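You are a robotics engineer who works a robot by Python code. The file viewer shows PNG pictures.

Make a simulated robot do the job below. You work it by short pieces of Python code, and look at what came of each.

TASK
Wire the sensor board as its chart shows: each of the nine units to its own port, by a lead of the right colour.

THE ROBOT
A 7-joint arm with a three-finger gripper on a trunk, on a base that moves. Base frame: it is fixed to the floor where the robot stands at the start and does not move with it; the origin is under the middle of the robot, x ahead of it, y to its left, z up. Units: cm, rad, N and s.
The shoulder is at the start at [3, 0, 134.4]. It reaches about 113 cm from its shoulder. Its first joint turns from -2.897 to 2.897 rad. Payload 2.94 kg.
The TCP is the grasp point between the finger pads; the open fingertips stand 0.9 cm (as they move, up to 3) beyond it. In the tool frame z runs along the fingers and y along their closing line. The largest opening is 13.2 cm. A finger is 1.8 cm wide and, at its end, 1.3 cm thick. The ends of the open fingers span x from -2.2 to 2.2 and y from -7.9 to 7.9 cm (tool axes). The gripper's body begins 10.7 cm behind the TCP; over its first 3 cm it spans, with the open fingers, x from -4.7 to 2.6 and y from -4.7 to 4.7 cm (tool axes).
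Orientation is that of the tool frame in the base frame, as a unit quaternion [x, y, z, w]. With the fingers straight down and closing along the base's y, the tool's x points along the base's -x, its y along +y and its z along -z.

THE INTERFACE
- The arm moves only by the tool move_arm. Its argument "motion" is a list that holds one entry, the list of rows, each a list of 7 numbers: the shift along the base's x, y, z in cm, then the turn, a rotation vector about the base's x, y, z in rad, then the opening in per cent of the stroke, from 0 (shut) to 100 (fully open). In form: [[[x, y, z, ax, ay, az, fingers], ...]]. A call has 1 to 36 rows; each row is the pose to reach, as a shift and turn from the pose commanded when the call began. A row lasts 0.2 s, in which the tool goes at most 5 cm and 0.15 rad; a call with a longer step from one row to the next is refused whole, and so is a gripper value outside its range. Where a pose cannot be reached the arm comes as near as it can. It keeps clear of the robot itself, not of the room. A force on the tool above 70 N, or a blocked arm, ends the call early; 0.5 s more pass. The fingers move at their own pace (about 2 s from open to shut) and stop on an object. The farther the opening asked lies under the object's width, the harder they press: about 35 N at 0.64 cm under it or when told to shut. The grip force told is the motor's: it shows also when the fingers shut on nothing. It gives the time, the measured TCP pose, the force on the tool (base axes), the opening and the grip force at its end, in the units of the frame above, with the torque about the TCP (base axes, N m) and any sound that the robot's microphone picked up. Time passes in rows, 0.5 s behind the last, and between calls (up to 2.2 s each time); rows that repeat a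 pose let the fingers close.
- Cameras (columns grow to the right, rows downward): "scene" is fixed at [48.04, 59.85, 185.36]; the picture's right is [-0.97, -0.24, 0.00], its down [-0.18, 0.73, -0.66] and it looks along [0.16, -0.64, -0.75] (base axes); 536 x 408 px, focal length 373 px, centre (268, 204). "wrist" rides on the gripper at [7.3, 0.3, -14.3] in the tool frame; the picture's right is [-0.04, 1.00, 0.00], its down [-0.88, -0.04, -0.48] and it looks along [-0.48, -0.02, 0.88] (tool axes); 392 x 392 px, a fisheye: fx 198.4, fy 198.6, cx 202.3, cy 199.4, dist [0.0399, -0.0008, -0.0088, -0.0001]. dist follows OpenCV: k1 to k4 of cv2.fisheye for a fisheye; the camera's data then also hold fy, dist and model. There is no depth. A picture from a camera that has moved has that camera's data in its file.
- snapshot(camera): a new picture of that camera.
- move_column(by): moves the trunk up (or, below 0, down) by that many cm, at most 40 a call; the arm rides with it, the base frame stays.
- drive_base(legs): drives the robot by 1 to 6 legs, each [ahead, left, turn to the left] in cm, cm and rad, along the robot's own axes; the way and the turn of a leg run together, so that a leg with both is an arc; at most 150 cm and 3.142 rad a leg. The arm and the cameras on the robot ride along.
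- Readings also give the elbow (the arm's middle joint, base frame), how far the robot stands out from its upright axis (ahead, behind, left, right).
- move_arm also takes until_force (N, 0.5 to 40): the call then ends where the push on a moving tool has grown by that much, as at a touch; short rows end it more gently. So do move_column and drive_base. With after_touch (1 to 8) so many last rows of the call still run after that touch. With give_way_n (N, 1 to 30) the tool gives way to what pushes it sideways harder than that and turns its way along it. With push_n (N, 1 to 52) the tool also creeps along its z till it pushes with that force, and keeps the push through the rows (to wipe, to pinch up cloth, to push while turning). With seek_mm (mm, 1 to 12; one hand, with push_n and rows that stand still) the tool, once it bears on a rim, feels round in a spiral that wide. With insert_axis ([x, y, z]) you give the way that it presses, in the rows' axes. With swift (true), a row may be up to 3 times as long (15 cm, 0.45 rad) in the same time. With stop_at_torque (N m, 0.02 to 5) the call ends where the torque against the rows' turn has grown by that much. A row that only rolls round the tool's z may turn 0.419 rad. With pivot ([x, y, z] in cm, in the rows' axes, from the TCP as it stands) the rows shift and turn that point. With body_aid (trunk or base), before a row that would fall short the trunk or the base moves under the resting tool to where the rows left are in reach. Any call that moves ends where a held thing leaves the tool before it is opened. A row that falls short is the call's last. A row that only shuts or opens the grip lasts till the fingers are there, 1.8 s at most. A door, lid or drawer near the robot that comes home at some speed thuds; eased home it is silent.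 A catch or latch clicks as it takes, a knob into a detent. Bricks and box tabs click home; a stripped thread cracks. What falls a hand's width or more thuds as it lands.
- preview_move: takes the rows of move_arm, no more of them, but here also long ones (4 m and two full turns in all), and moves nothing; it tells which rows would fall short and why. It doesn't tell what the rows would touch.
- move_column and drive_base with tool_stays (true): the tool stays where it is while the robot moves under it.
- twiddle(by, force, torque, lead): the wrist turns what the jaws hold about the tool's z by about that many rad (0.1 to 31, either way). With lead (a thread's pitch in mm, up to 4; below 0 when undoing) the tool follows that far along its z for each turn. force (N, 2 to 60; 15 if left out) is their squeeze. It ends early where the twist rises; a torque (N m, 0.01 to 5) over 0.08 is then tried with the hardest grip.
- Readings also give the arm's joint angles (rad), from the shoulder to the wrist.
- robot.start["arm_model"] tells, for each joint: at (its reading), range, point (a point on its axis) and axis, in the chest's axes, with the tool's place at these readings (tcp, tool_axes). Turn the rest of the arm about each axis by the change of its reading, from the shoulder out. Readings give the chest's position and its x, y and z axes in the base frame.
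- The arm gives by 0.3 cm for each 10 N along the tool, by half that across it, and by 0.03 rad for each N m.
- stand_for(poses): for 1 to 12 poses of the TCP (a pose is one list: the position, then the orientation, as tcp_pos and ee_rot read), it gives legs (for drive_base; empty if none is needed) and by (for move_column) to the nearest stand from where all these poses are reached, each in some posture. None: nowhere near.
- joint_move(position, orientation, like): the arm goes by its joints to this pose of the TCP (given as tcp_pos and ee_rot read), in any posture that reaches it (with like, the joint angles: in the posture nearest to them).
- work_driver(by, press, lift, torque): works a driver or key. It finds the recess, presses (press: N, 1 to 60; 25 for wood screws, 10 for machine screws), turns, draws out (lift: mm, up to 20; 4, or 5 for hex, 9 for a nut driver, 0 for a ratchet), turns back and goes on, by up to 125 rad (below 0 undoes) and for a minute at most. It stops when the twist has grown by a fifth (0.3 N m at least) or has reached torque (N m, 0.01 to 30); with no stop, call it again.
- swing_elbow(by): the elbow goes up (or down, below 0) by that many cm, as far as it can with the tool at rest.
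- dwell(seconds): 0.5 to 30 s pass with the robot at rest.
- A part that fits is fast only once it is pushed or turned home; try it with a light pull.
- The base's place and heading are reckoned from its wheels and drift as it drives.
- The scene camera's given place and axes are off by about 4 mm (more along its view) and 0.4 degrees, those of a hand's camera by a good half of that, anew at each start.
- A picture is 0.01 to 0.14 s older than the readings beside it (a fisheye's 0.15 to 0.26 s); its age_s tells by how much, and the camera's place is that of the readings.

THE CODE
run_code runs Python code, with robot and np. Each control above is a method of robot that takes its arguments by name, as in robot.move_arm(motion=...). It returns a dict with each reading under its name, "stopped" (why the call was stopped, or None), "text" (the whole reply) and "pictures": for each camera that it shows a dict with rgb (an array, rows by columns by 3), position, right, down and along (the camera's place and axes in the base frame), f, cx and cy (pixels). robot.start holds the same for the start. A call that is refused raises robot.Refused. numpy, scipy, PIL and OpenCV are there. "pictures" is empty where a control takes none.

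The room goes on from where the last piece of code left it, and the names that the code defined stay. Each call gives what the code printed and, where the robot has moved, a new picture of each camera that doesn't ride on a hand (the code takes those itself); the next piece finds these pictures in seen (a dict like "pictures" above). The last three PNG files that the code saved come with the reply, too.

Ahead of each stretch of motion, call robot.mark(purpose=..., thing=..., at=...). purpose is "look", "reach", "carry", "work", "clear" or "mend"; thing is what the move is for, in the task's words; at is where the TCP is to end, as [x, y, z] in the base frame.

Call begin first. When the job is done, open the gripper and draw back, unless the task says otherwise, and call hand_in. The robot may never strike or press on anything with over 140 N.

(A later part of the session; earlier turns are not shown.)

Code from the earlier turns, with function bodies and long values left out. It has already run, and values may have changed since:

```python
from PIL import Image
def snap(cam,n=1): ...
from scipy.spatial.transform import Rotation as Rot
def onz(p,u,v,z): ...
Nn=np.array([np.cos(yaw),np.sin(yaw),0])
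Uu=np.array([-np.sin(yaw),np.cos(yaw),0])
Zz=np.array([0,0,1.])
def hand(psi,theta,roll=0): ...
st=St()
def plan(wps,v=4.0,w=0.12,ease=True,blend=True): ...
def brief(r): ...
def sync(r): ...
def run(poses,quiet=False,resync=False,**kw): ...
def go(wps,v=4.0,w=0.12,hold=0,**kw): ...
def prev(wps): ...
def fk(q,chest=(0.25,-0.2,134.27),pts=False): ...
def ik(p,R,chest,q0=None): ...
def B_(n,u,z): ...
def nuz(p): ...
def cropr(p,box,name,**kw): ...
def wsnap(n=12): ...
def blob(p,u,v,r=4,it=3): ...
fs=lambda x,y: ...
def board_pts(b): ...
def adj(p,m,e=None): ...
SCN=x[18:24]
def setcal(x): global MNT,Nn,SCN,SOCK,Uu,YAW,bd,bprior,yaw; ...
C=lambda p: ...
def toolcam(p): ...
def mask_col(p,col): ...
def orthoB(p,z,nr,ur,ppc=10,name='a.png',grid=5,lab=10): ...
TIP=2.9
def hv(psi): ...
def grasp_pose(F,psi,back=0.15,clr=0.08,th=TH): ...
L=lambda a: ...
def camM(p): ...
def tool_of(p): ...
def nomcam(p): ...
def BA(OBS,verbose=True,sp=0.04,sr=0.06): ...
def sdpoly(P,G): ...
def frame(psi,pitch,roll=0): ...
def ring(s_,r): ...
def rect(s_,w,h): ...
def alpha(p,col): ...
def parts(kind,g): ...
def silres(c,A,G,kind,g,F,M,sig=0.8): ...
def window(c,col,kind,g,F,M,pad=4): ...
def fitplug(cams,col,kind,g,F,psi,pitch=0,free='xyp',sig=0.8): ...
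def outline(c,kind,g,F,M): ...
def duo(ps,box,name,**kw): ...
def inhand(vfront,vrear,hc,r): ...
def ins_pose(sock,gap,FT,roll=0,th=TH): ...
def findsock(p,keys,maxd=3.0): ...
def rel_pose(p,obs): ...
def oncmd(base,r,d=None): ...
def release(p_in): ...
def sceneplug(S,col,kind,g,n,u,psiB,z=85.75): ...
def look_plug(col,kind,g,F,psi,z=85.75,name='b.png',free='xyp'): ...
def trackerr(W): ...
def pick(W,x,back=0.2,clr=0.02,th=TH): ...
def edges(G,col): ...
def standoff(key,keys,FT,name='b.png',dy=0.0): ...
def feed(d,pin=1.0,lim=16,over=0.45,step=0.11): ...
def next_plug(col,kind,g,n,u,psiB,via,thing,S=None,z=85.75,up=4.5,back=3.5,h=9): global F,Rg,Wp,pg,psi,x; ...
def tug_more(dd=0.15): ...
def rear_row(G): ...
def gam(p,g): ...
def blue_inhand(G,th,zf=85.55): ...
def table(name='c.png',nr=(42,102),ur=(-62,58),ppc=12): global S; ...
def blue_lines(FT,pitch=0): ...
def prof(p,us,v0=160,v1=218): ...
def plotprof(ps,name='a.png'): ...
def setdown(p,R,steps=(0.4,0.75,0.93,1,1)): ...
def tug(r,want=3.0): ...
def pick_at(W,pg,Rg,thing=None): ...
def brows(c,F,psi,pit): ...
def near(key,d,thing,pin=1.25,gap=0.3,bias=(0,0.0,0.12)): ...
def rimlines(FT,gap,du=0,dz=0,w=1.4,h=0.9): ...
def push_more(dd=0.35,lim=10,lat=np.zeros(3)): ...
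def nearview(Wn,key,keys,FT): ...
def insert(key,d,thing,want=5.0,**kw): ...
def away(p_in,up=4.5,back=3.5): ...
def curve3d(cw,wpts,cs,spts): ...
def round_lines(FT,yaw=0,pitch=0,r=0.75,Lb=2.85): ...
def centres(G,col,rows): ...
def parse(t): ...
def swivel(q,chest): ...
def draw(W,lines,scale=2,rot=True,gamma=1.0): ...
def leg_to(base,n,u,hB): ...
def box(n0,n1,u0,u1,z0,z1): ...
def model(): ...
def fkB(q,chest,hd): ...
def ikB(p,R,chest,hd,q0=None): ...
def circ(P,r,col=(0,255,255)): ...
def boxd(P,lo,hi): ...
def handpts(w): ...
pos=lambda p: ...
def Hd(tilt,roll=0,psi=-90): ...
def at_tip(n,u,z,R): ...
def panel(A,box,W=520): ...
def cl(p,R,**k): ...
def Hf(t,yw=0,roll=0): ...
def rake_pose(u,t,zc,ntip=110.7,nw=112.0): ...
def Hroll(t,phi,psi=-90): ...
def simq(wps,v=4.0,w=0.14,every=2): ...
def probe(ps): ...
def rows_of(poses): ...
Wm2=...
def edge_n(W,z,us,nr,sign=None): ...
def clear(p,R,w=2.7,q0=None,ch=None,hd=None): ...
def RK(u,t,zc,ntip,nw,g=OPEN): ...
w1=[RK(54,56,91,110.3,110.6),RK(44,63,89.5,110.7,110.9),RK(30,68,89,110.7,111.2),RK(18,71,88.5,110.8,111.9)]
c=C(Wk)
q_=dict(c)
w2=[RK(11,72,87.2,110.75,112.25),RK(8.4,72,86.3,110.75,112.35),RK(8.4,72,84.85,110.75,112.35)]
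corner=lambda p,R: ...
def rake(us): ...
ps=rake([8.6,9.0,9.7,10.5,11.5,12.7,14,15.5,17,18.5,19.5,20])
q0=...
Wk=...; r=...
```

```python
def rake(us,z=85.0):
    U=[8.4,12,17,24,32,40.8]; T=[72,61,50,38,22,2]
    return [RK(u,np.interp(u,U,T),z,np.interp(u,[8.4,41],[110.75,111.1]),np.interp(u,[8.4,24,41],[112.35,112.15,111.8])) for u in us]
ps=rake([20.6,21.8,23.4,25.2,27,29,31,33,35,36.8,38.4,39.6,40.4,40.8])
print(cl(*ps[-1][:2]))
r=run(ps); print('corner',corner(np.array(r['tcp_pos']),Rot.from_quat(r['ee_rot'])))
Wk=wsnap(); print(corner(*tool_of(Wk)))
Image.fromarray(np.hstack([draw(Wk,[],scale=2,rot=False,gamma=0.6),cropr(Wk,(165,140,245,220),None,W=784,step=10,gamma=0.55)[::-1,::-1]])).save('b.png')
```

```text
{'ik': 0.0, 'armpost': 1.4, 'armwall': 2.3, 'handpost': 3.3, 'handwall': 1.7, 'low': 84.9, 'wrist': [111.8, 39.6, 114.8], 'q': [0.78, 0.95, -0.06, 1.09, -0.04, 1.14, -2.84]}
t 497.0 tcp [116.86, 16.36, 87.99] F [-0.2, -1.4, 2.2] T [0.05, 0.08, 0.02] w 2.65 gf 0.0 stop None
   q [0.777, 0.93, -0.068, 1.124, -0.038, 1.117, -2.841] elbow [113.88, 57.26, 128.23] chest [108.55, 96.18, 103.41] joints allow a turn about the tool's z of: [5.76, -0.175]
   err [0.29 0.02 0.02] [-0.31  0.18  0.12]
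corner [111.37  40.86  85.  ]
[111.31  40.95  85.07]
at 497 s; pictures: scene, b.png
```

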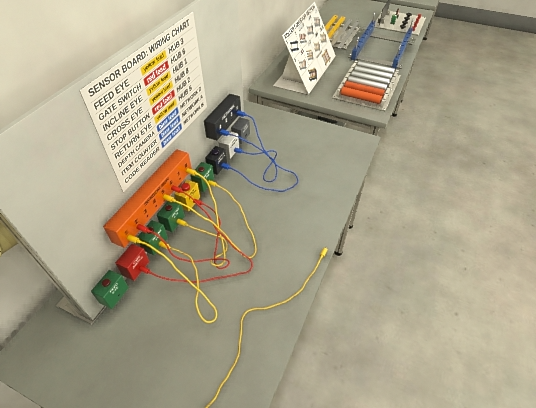

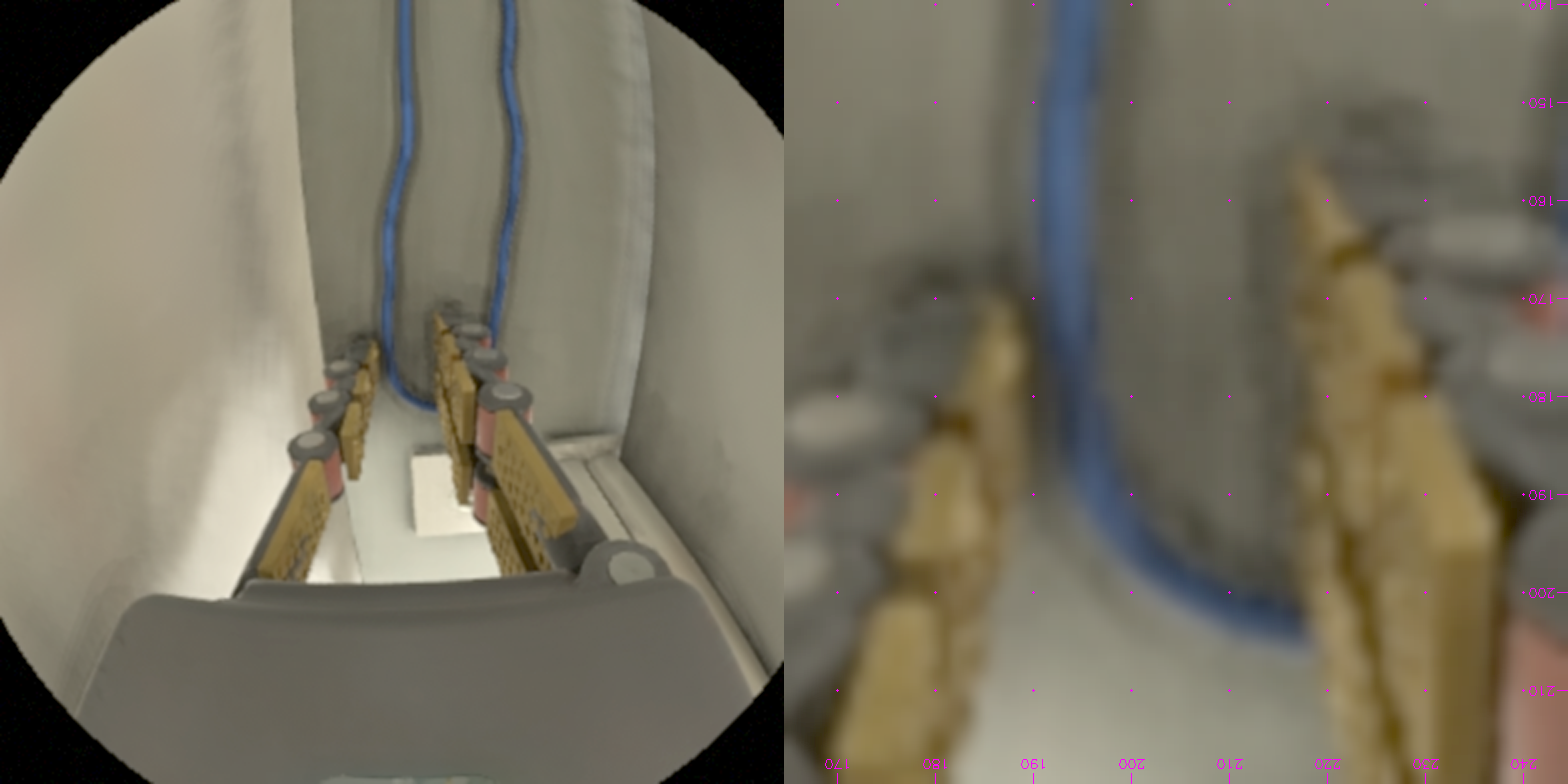

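```python
robot.mark(purpose='reach',thing='blue lead behind the board',at=L(st.p))
p_=st.p+0.07*Zz
r=run([(p_,st.R,10),(p_,st.R,0),(p_,st.R,0),(p_,st.R,0)])
Wk=wsnap(); Image.fromarray(np.hstack([draw(Wk,[],scale=2,rot=False,gamma=0.6),cropr(Wk,(165,140,245,220),None,W=784,step=10,gamma=0.55)[::-1,::-1]])).save('b.png')
```

```text
t 498.9 tcp [116.86, 16.41, 87.96] F [0.0, 0.6, 0.1] T [0.01, 0.0, 0.01] w 0.27 gf 26.7 stop stopped in row 2: the held thing left the tool; the commanded pose is now the measured one
   q [0.777, 0.935, -0.068, 1.119, -0.038, 1.127, -2.843] elbow [114.03, 57.18, 127.99] chest [108.55, 96.16, 103.4] joints allow a turn about the tool's z of: [5.76, -0.175] | stopped in row 2: the held thing left the tool; the commanded pose is now the measured one
   err [ 0.29  0.07 -0.08] [0.17 0.14 0.11]
at 499 s; pictures: scene, b.png
```

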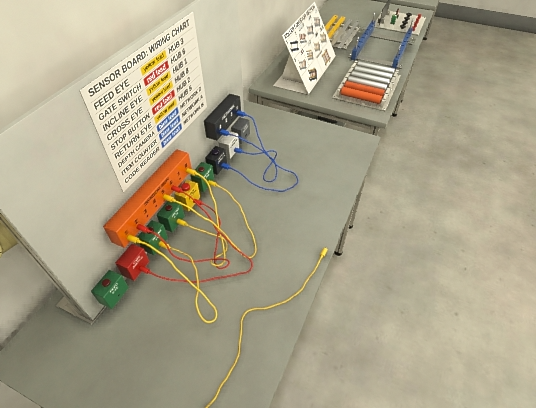

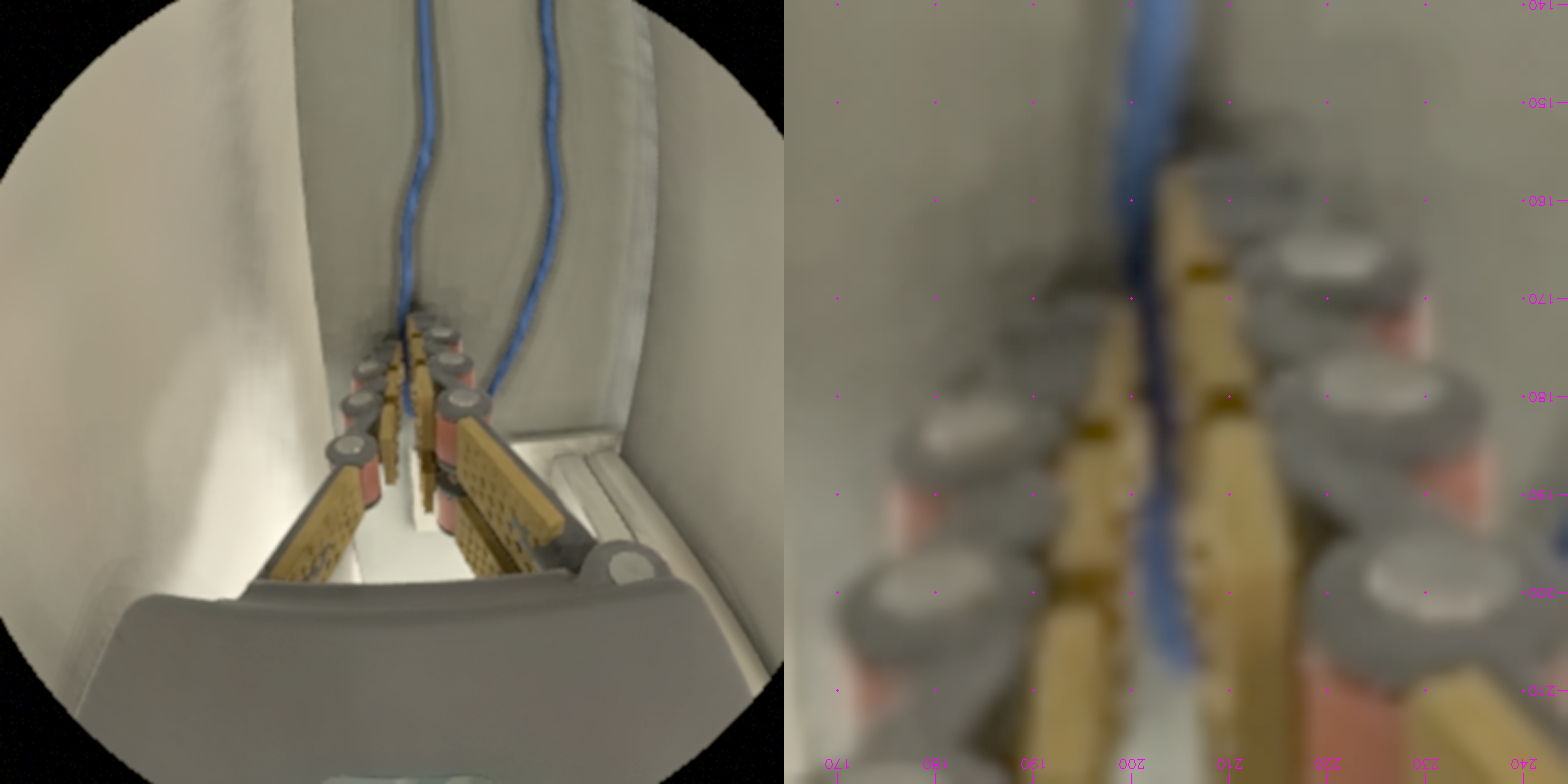

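```python
robot.mark(purpose='carry',thing='blue lead from behind the board',at=L(B_(106,60,126)))
p_=st.p.copy(); R_=st.R
r=run([(p_+z*Zz+0.25*z*Uu-0.08*z*Nn,R_,0) for z in (0.2,0.7,1.5,2.4,3.0)])
Wk2=wsnap(); Image.fromarray(np.hstack([draw(Wk2,[],scale=2,rot=False,gamma=0.6),cropr(Wk2,(165,140,245,220),None,W=784,step=10,gamma=0.55)[::-1,::-1]])).save('b.png')
```

```text
t 500.4 tcp [116.65, 17.16, 90.97] F [0.1, 0.8, 0.0] T [0.01, 0.01, 0.0] w 0.15 gf 35.3 stop None
   q [0.777, 0.892, -0.075, 1.136, -0.038, 1.159, -2.845] elbow [113.87, 58.2, 129.96] chest [108.55, 96.17, 103.4] joints allow a turn about the tool's z of: [5.76, -0.175]
   err [-0.12 -0.03  0.01] [0. 0. 0.]
at 501 s; pictures: scene, b.png
```

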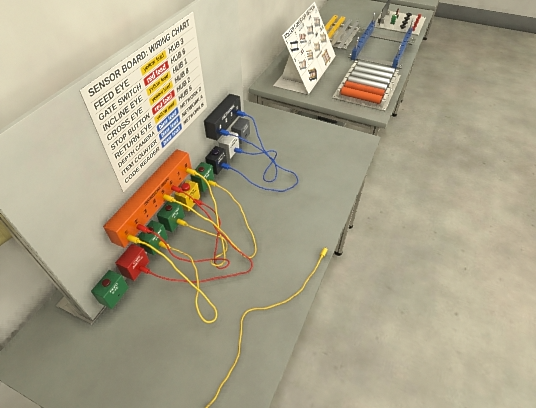

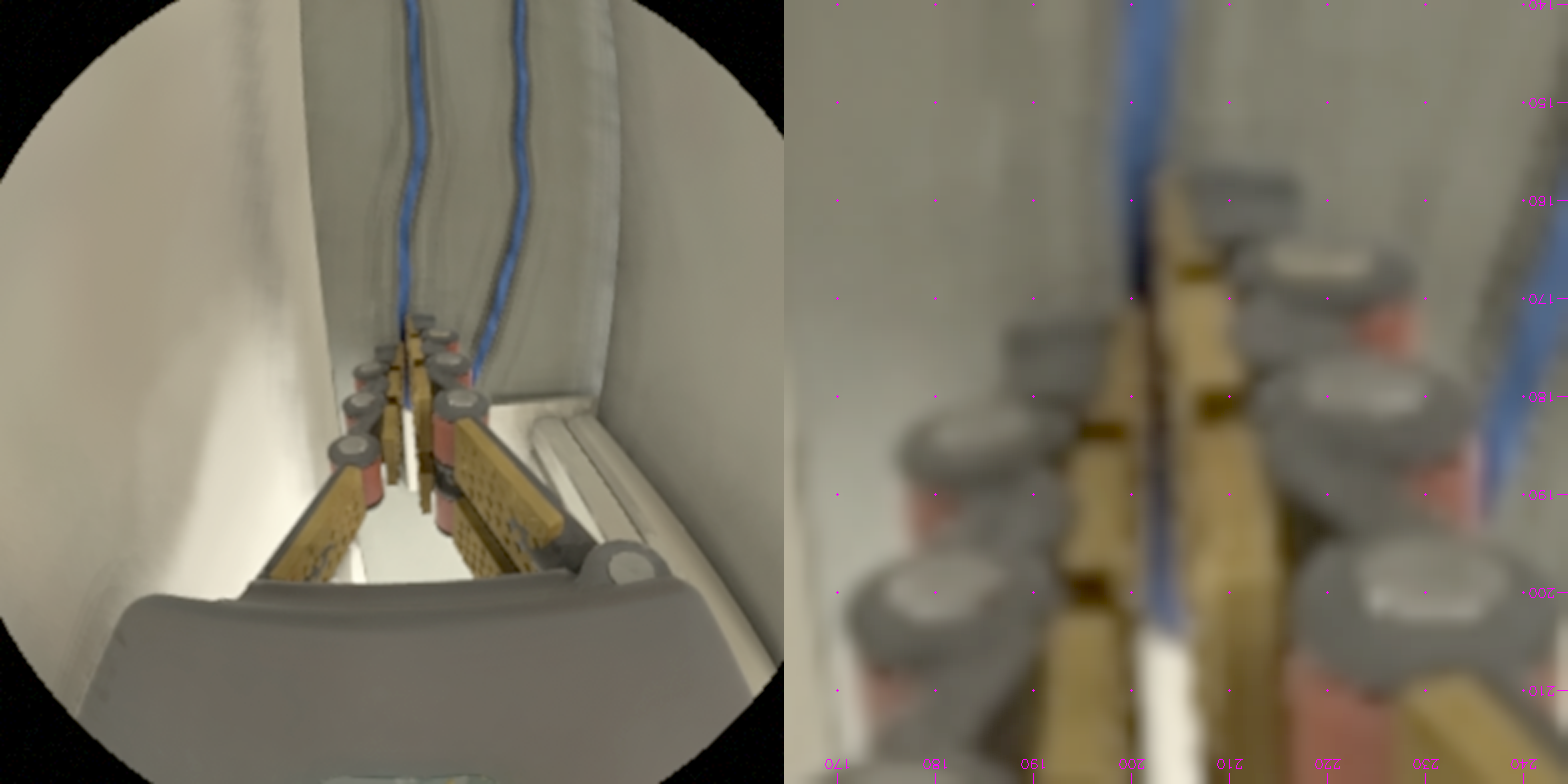

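```python
ims=[]
for W_ in (Wk,Wk2):
    q_=dict(C(W_)); q_['rgb']=(255*(W_['rgb']/255.)**0.6).astype(np.uint8); ims.append(orthoB(q_,85.25,(101,117),(22,48),ppc=28,name=None,grid=2))
Image.fromarray(np.hstack(ims)).save('a.png'); print(nuz(st.p),corner(st.p,st.R))
a=[cropr(W_,(165,145,255,215),None,W=760,step=10,gamma=0.7) for W_ in (Wm2,Wk2)]; Image.fromarray(np.hstack(a)).save('b.png')
```

```text
[111.2   39.58  90.96] [111.11  41.68  87.99]
at 501 s; pictures: a.png, b.png
```

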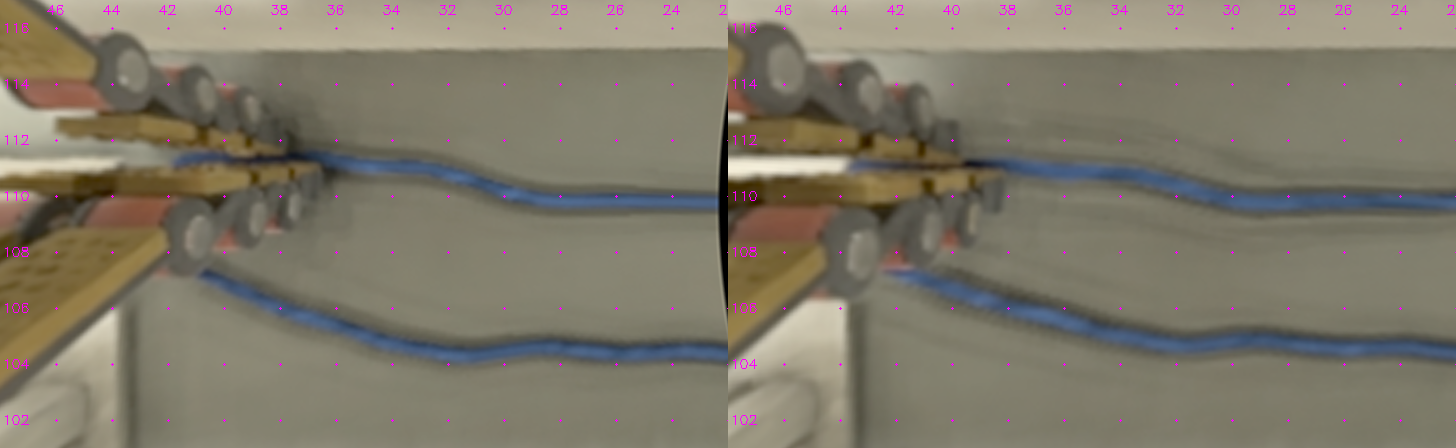

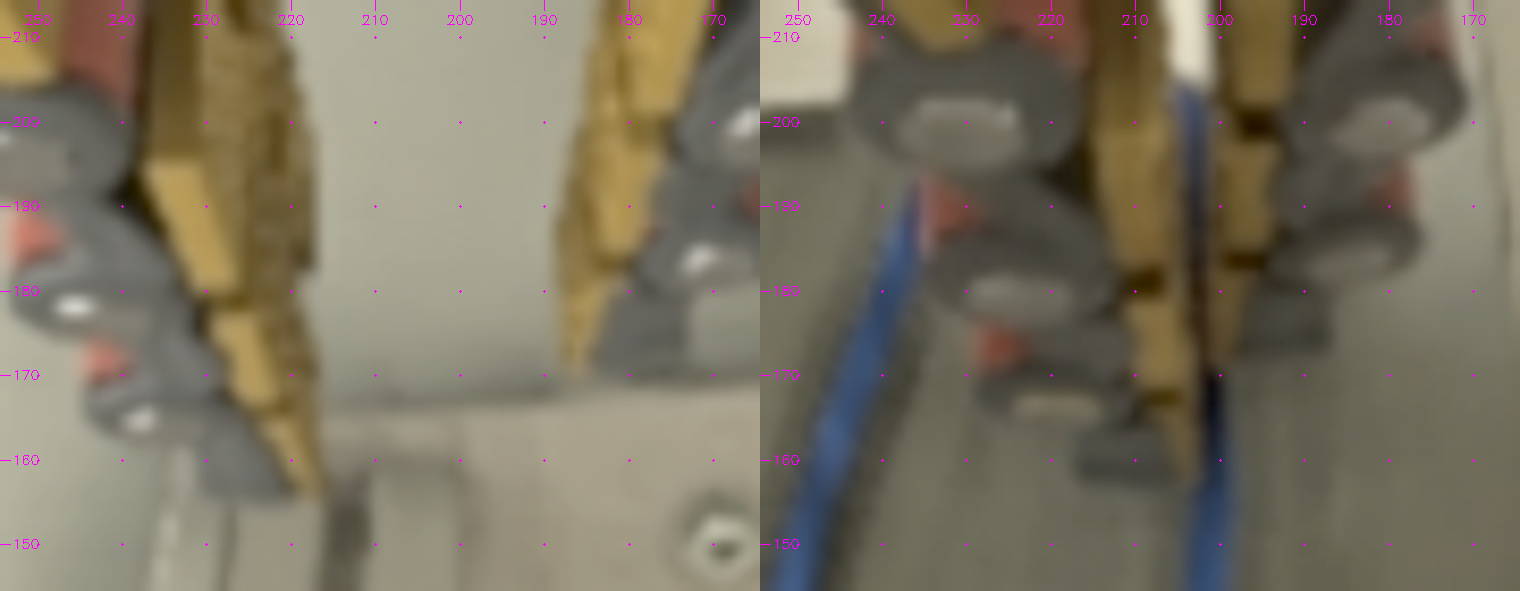

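```python
wps=[(B_(111,43,98),Hf(8),0),(B_(110.8,47,112),Hf(18),0),(B_(110.6,51,125),Hf(25),0),(B_(109,61,128),Hf(25),0)]
simq(wps,v=2.6,w=0.09,every=3); r=prev(wps)
if 'every row' in r['text']:
    r=go(wps,v=2.6,w=0.09)
    Wk3=wsnap(4); Image.fromarray(np.hstack([draw(Wk3,[],scale=2,rot=False,gamma=0.8),cropr(Wk3,(165,140,245,220),None,W=784,step=10,gamma=0.7)[::-1,::-1]])).save('b.png')
```

```text
0 [111.  40.  92.] [0.0, 1.9, 2.3, 3.2, 1.7, 89.0] [ 0.77  0.88 -0.07  1.15 -0.04  1.15 -2.84]
3 [111.  43.  99.] [0.0, 2.7, 3.1, 2.6, 2.3, 95.6] [ 0.76  0.69 -0.07  1.34 -0.05  1.05 -2.82]
6 [111.  45. 106.] [0.0, 3.5, 3.2, 2.5, 2.4, 102.6] [ 0.74  0.56 -0.1   1.42 -0.09  1.03 -2.79]
9 [111.  47. 113.] [0.0, 5.0, 3.3, 2.4, 2.5, 109.6] [ 0.72  0.46 -0.13  1.47 -0.12  1.05 -2.76]
12 [111.  50. 120.] [0.0, 7.2, 3.4, 3.2, 2.6, 116.7] [ 0.7   0.38 -0.17  1.48 -0.15  1.1  -2.74]
15 [110.  54. 126.] [0.0, 11.1, 3.9, 5.3, 3.1, 122.2] [ 0.67  0.28 -0.2   1.52 -0.17  1.14 -2.72]
18 [109.  60. 128.] [0.0, 16.9, 5.0, 9.4, 4.2, 124.2] [ 0.64  0.14 -0.21  1.65 -0.19  1.16 -2.69]
every row is in reach
t 505.2 tcp [118.78, 38.68, 128.07] F [-0.5, 0.5, -0.8] T [0.02, -0.01, 0.01] w 0.12 gf 34.6 stop None
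   q [0.641, 0.073, -0.131, 1.625, -0.188, 1.175, -2.686] elbow [111.68, 90.17, 148.26] chest [108.62, 96.32, 103.47] joints allow a turn about the tool's z of: [5.585, -0.175]
   err [-0.    0.05  0.07] [-0.02  0.1   0.05]
at 506 s; pictures: scene, b.png
```

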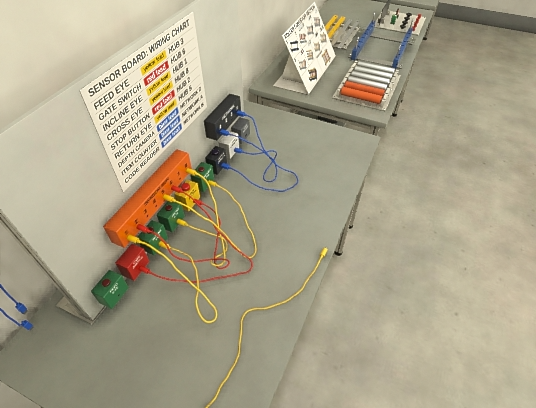

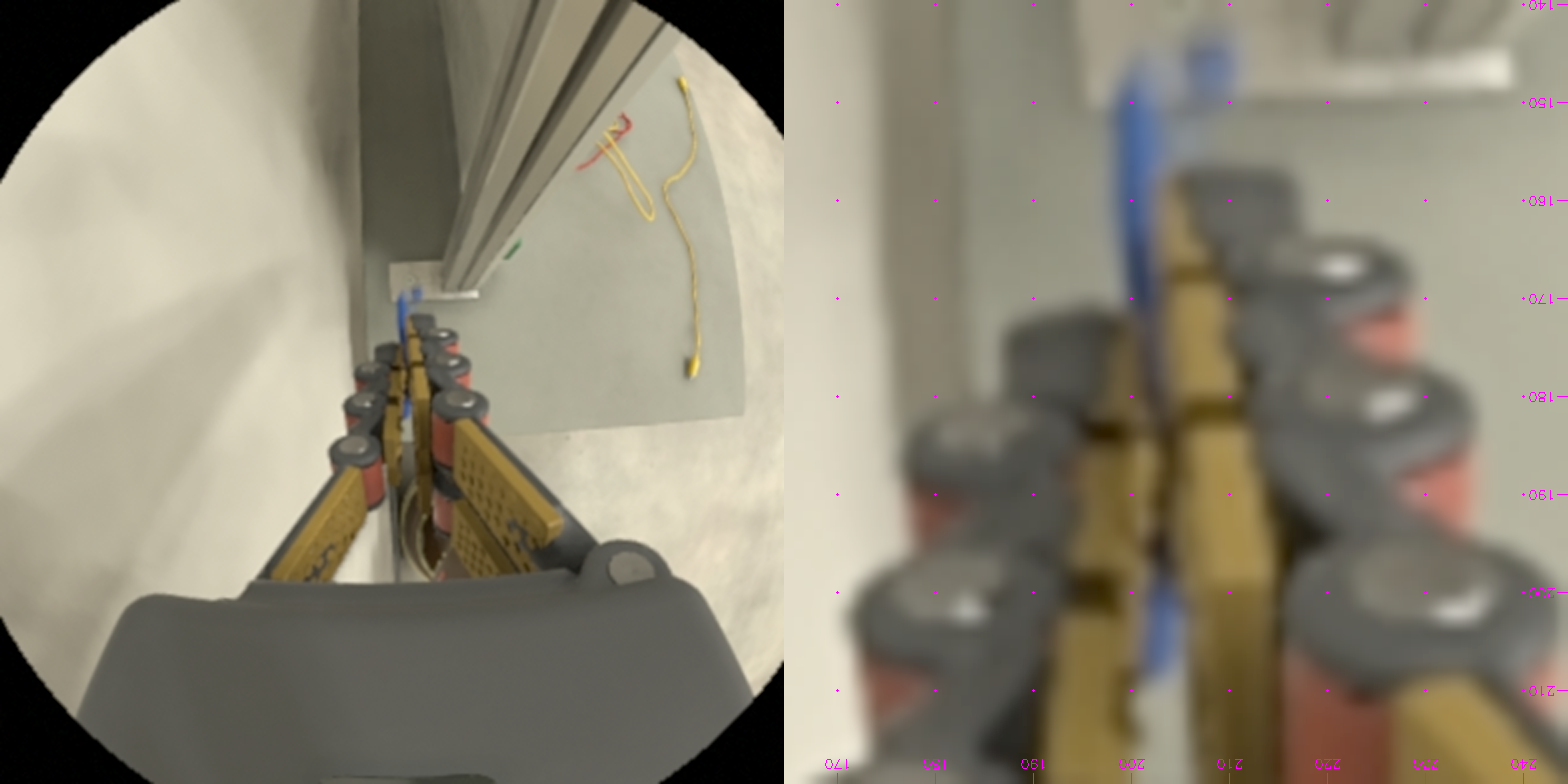

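```python
robot.mark(purpose='carry',thing='blue lead from behind the board',at=L(B_(57,-14,88)))
r=robot.move_column(by=32,tool_stays=True); st.last=r; sync(r); brief(r); print(nuz(st.p),r['stopped'],r['stands out'])
bx=np.array(r['robot x, y, heading'])
off=Rot.from_euler('z',-bx[2]).apply(st.p-np.r_[bx[:2],0])
la,ba=leg_to(bx,40,112,-18); lb,bb=leg_to(ba,16,85,-5); lc,bc=leg_to(bb,19,4,-10); print(la,lb,lc)
for b in (ba,bb,bc): print(nuz(np.r_[b[:2],0]),nuz(np.r_[b[:2],0]+Rot.from_euler('z',b[2]).apply(off)))
if not r['stopped'] and r['gripper_width']>0.05:
    r=robot.drive_base(legs=[la,lb]); st.last=r; sync(r); brief(r); bx=np.array(r['robot x, y, heading']); print(nuz(np.r_[bx[:2],0]),np.rad2deg(bx[2])-YAW,nuz(st.p),r['stopped'])
    W=wsnap(3); Image.fromarray(draw(W,model(),scale=2,rot=False)).save('b.png')
```

```text
t 510.8 tcp [118.81, 38.52, 128.02] F [-0.2, -0.3, -1.5] T [-0.01, 0.02, 0.0] w 0.12 gf 35.2 stop None
   q [0.642, 0.152, 0.096, 2.082, -0.414, 0.44, -2.382] elbow [113.64, 82.08, 177.98] chest [108.65, 96.35, 135.3] 
[109.05  60.89 128.02] None [48.4, 29.2, 27.0, 40.8]
[-41.98, -22.8, 0.1981] [-18.17, -31.31, 0.2269] [13.55, -79.94, -0.0873]
[ 40. 112.   0.] [ 71.95  62.19 128.02]
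[16. 85.  0.] [ 58.34  43.65 128.02]
[19.  4.  0.] [ 57.57 -40.88 128.02]
t 516.5 tcp [64.77, 30.99, 128.04] F [-1.1, -0.6, 0.0] T [0.02, -0.02, 0.02] w 0.09 gf 34.6 stop None
   q [0.635, 0.15, 0.096, 2.082, -0.419, 0.445, -2.372] elbow [42.27, 68.62, 177.98] chest [31.78, 79.42, 135.22] 
[15.64 84.52  0.  ] -5.343158681357327 [ 57.51  43.   128.04] None
at 517 s; pictures: scene, b.png
```

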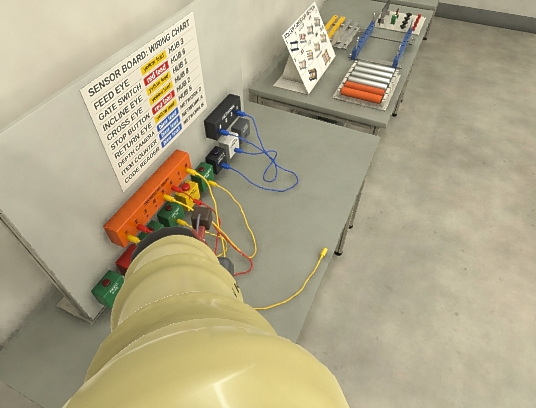

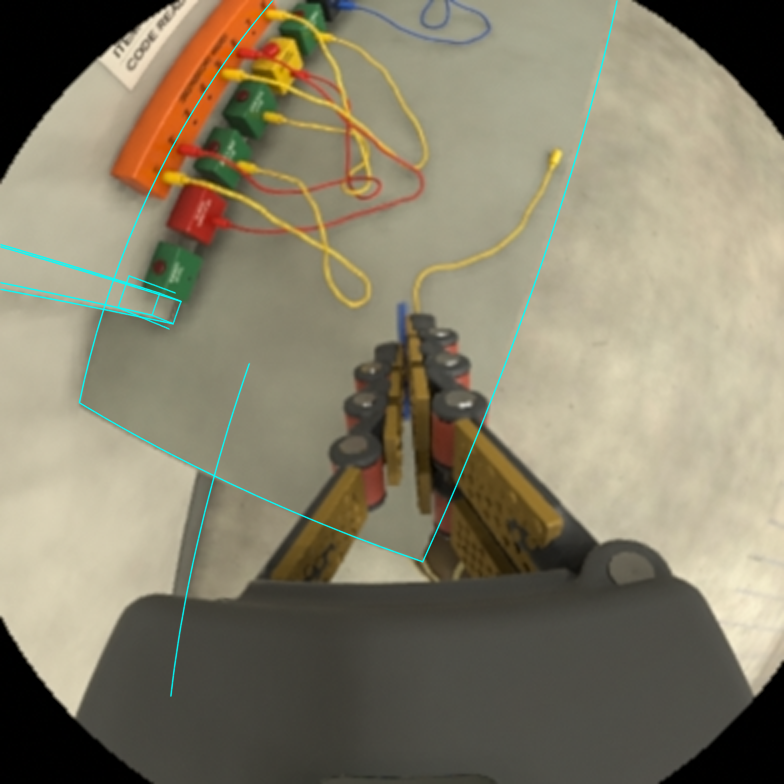

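```python
lc,bc=leg_to(bx,19,4,-10)
r=robot.drive_base(legs=[lc]); st.last=r; sync(r); brief(r); bx=np.array(r['robot x, y, heading']); print(nuz(np.r_[bx[:2],0]),np.rad2deg(bx[2])-YAW,nuz(st.p),r['stopped'])
Wb0=wsnap(3); Image.fromarray(draw(Wb0,model(),scale=2,rot=False)).save('b.png')
S=snap('scene'); Image.fromarray(S['rgb']).crop((230,20,430,240)).resize((1000,1100),Image.BICUBIC).save('a.png')
print(nuz(st.R.apply([-1,0,0])),nuz(st.R.apply([0,0,1])))
```

```text
t 524.2 tcp [48.09, -51.8, 128.11] F [0.4, 0.4, 0.1] T [0.02, 0.0, 0.0] w 0.09 gf 35.0 stop None
   q [0.642, 0.15, 0.096, 2.082, -0.412, 0.442, -2.382] elbow [28.93, -12.21, 178.11] chest [19.65, -0.67, 135.21] 
[19.53  3.36  0.  ] -9.984116821916995 [ 57.25 -41.46 128.11] None
[-0.3   0.86 -0.42] [ 0.14 -0.4  -0.91]
at 525 s; pictures: scene, b.png, a.png
```

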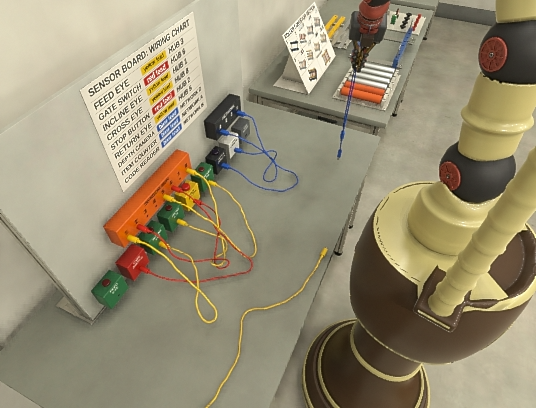

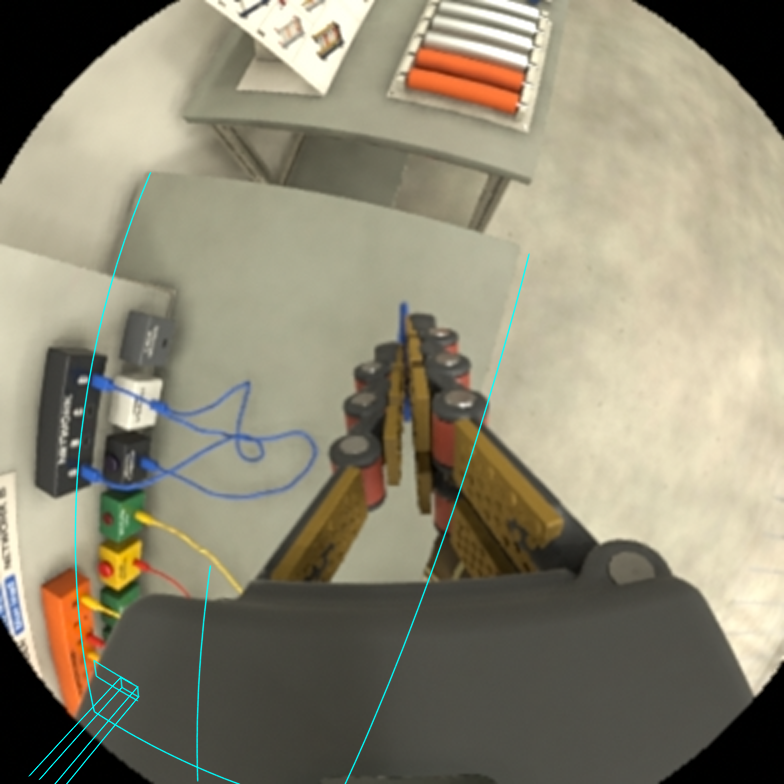

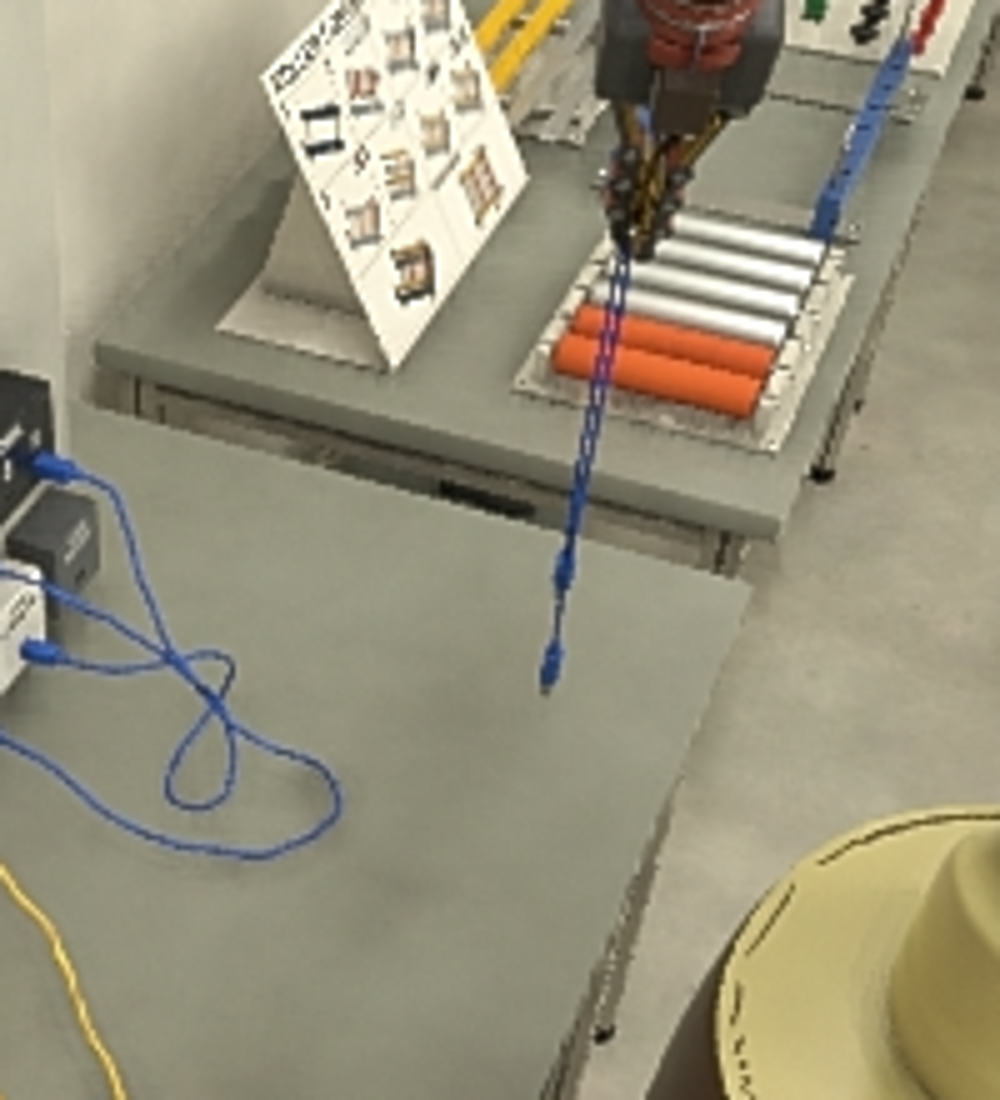

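```python
cs=adj(S,SCN)
for uv in [(339.3,158.0),(342.8,137.5)]: print([nuz(onz(cs,*uv,z)).round(1) for z in (88,92,96,100)])
def Hv(psi,t=0): return hand(YAW+psi,t)
wps=[(B_(63,-43,128),Hv(50,-12),0),(B_(72,-46,128),Hv(-20,0),0),(B_(81,-47,126),Hv(-88,5),0)]
wps2=[(B_(81,-47,120),Hv(-88,5),0),(B_(74,-47.5,109),Hv(-88,5),0),(B_(64,-48.5,98),Hv(-88,5),0),(B_(55,-49,90.5),Hv(-88,5),0)]
r=prev(wps); r2=prev(wps+wps2)
if 'every row' in r['text'] and 'every row' in r2['text']:
    r=go(wps,v=3.0,w=0.14)
    if not r['stopped']:
        r=go(wps2,v=2.8,w=0.1)
    table(nr=(42,102),ur=(-68,20),ppc=14); W=wsnap(4); Image.fromarray(draw(W,[],scale=2)).save('b.png')
```

```text
[array([ 55.9, -41.9,  88. ]), array([ 55.1, -37.4,  92. ]), array([ 54.2, -32.8,  96. ]), array([ 53.4, -28.3, 100. ])]
[array([ 58.4, -54.4,  88. ]), array([ 57.5, -49.4,  92. ]), array([ 56.5, -44.3,  96. ]), array([ 55.6, -39.3, 100. ])]
every row is in reach
every row is in reach
t 530.7 tcp [57.97, -56.83, 128.19] F [0.5, -0.2, 0.2] T [0.0, -0.01, -0.02] w 0.0 gf 29.2 stop stopped in row 15: the held thing left the tool; the commanded pose is now the measured one
   q [0.586, 0.555, 0.021, 1.478, -0.108, 1.11, -0.93] elbow [37.99, -24.09, 170.83] chest [19.78, -0.71, 135.19] joints allow a turn about the tool's z of: [3.84, -2.094] | stopped in row 15: the held thing left the tool; the commanded pose is now the measured one
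   err [-12.34   5.03   2.19] [ 7.72  9.38 99.85]
at 531 s; pictures: scene, c.png, b.png
```

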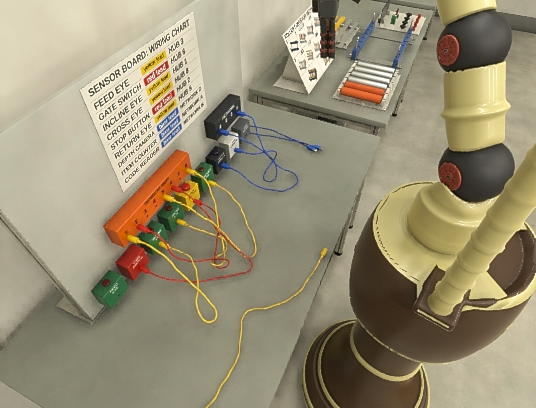

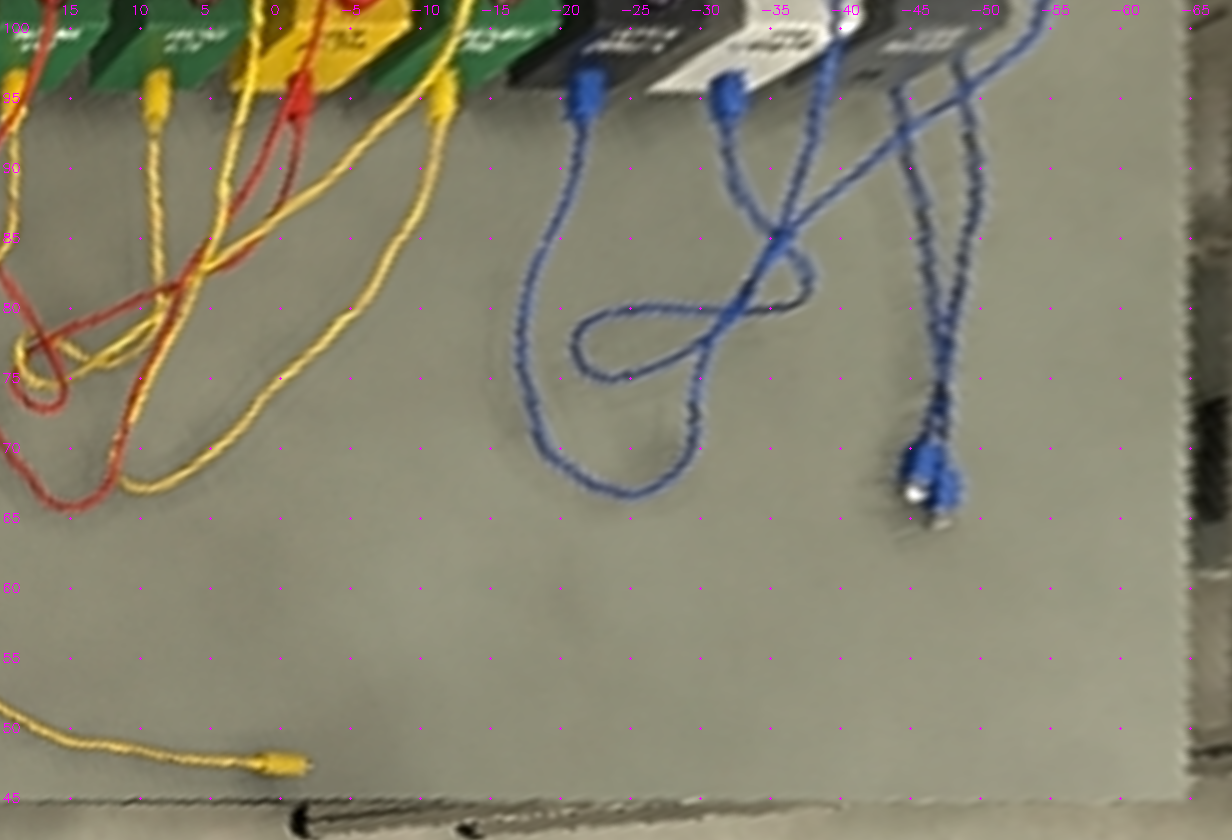

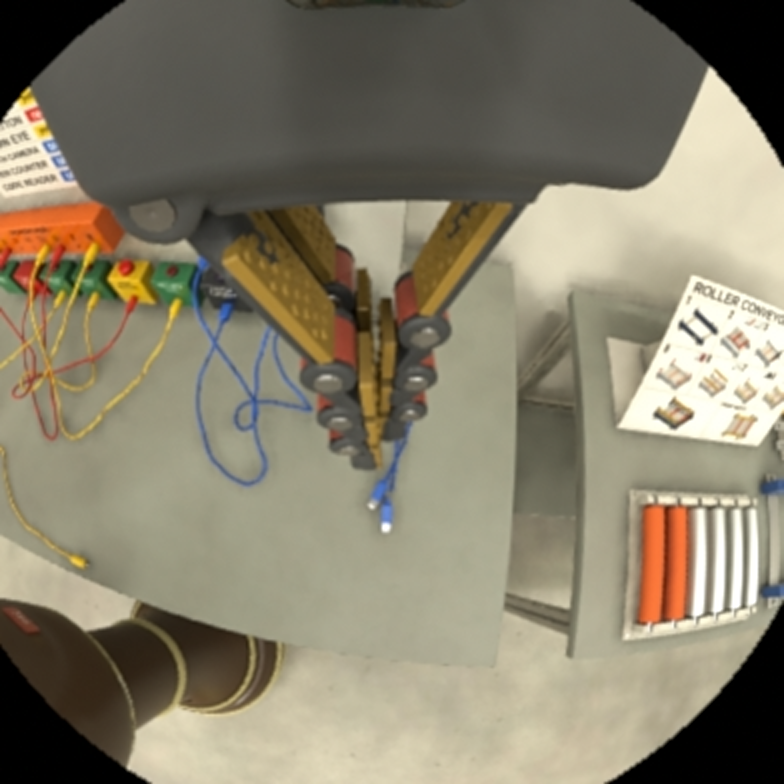

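```python
print(st.log[-1])
table(nr=(55,108),ur=(-66,-12),ppc=20); W=wsnap(); Wd0=W
Image.fromarray(np.hstack([draw(W,model(),scale=2),cropr(W,(165,110,245,190),None,W=784,step=10)])).save('b.png')
Image.fromarray(S['rgb']).crop((200,85,340,200)).resize((1260,1035),Image.BICUBIC).save('a.png')
```

```text
time_s: 530.7
tcp_pos: [57.97, -56.83, 128.19]
ee_rot: [-0.009, 0.999, -0.016, -0.048]
force: [0.5, -0.2, 0.2]
torque: [0.0, -0.01, -0.02]
gripper_width: 0.0
gripper_force: 29.2
joint angles: [0.586, 0.555, 0.021, 1.478, -0.108, 1.11, -0.93]
elbow: [37.99, -24.09, 170.83]
joints allow a turn about the tool's z of: [3.84, -2.094]
trunk travel left (down, up): [-41.7, 12.3]
robot x, y, heading: [19.81, -0.5, -0.37]
stands out: [64.9, 29.8, 27.0, 43.1]
chest position: [19.78, -0.71, 135.19]
chest axes: [[0.9317, -0.3631, -0.0043], [0.3631, 0.9318, 0.0016], [0.0034, -0.0031, 1.0]]
stopped in row 15: the held thing left the tool; the commanded pose is now the measured one
at 531 s; pictures: c.png, b.png, a.png
```

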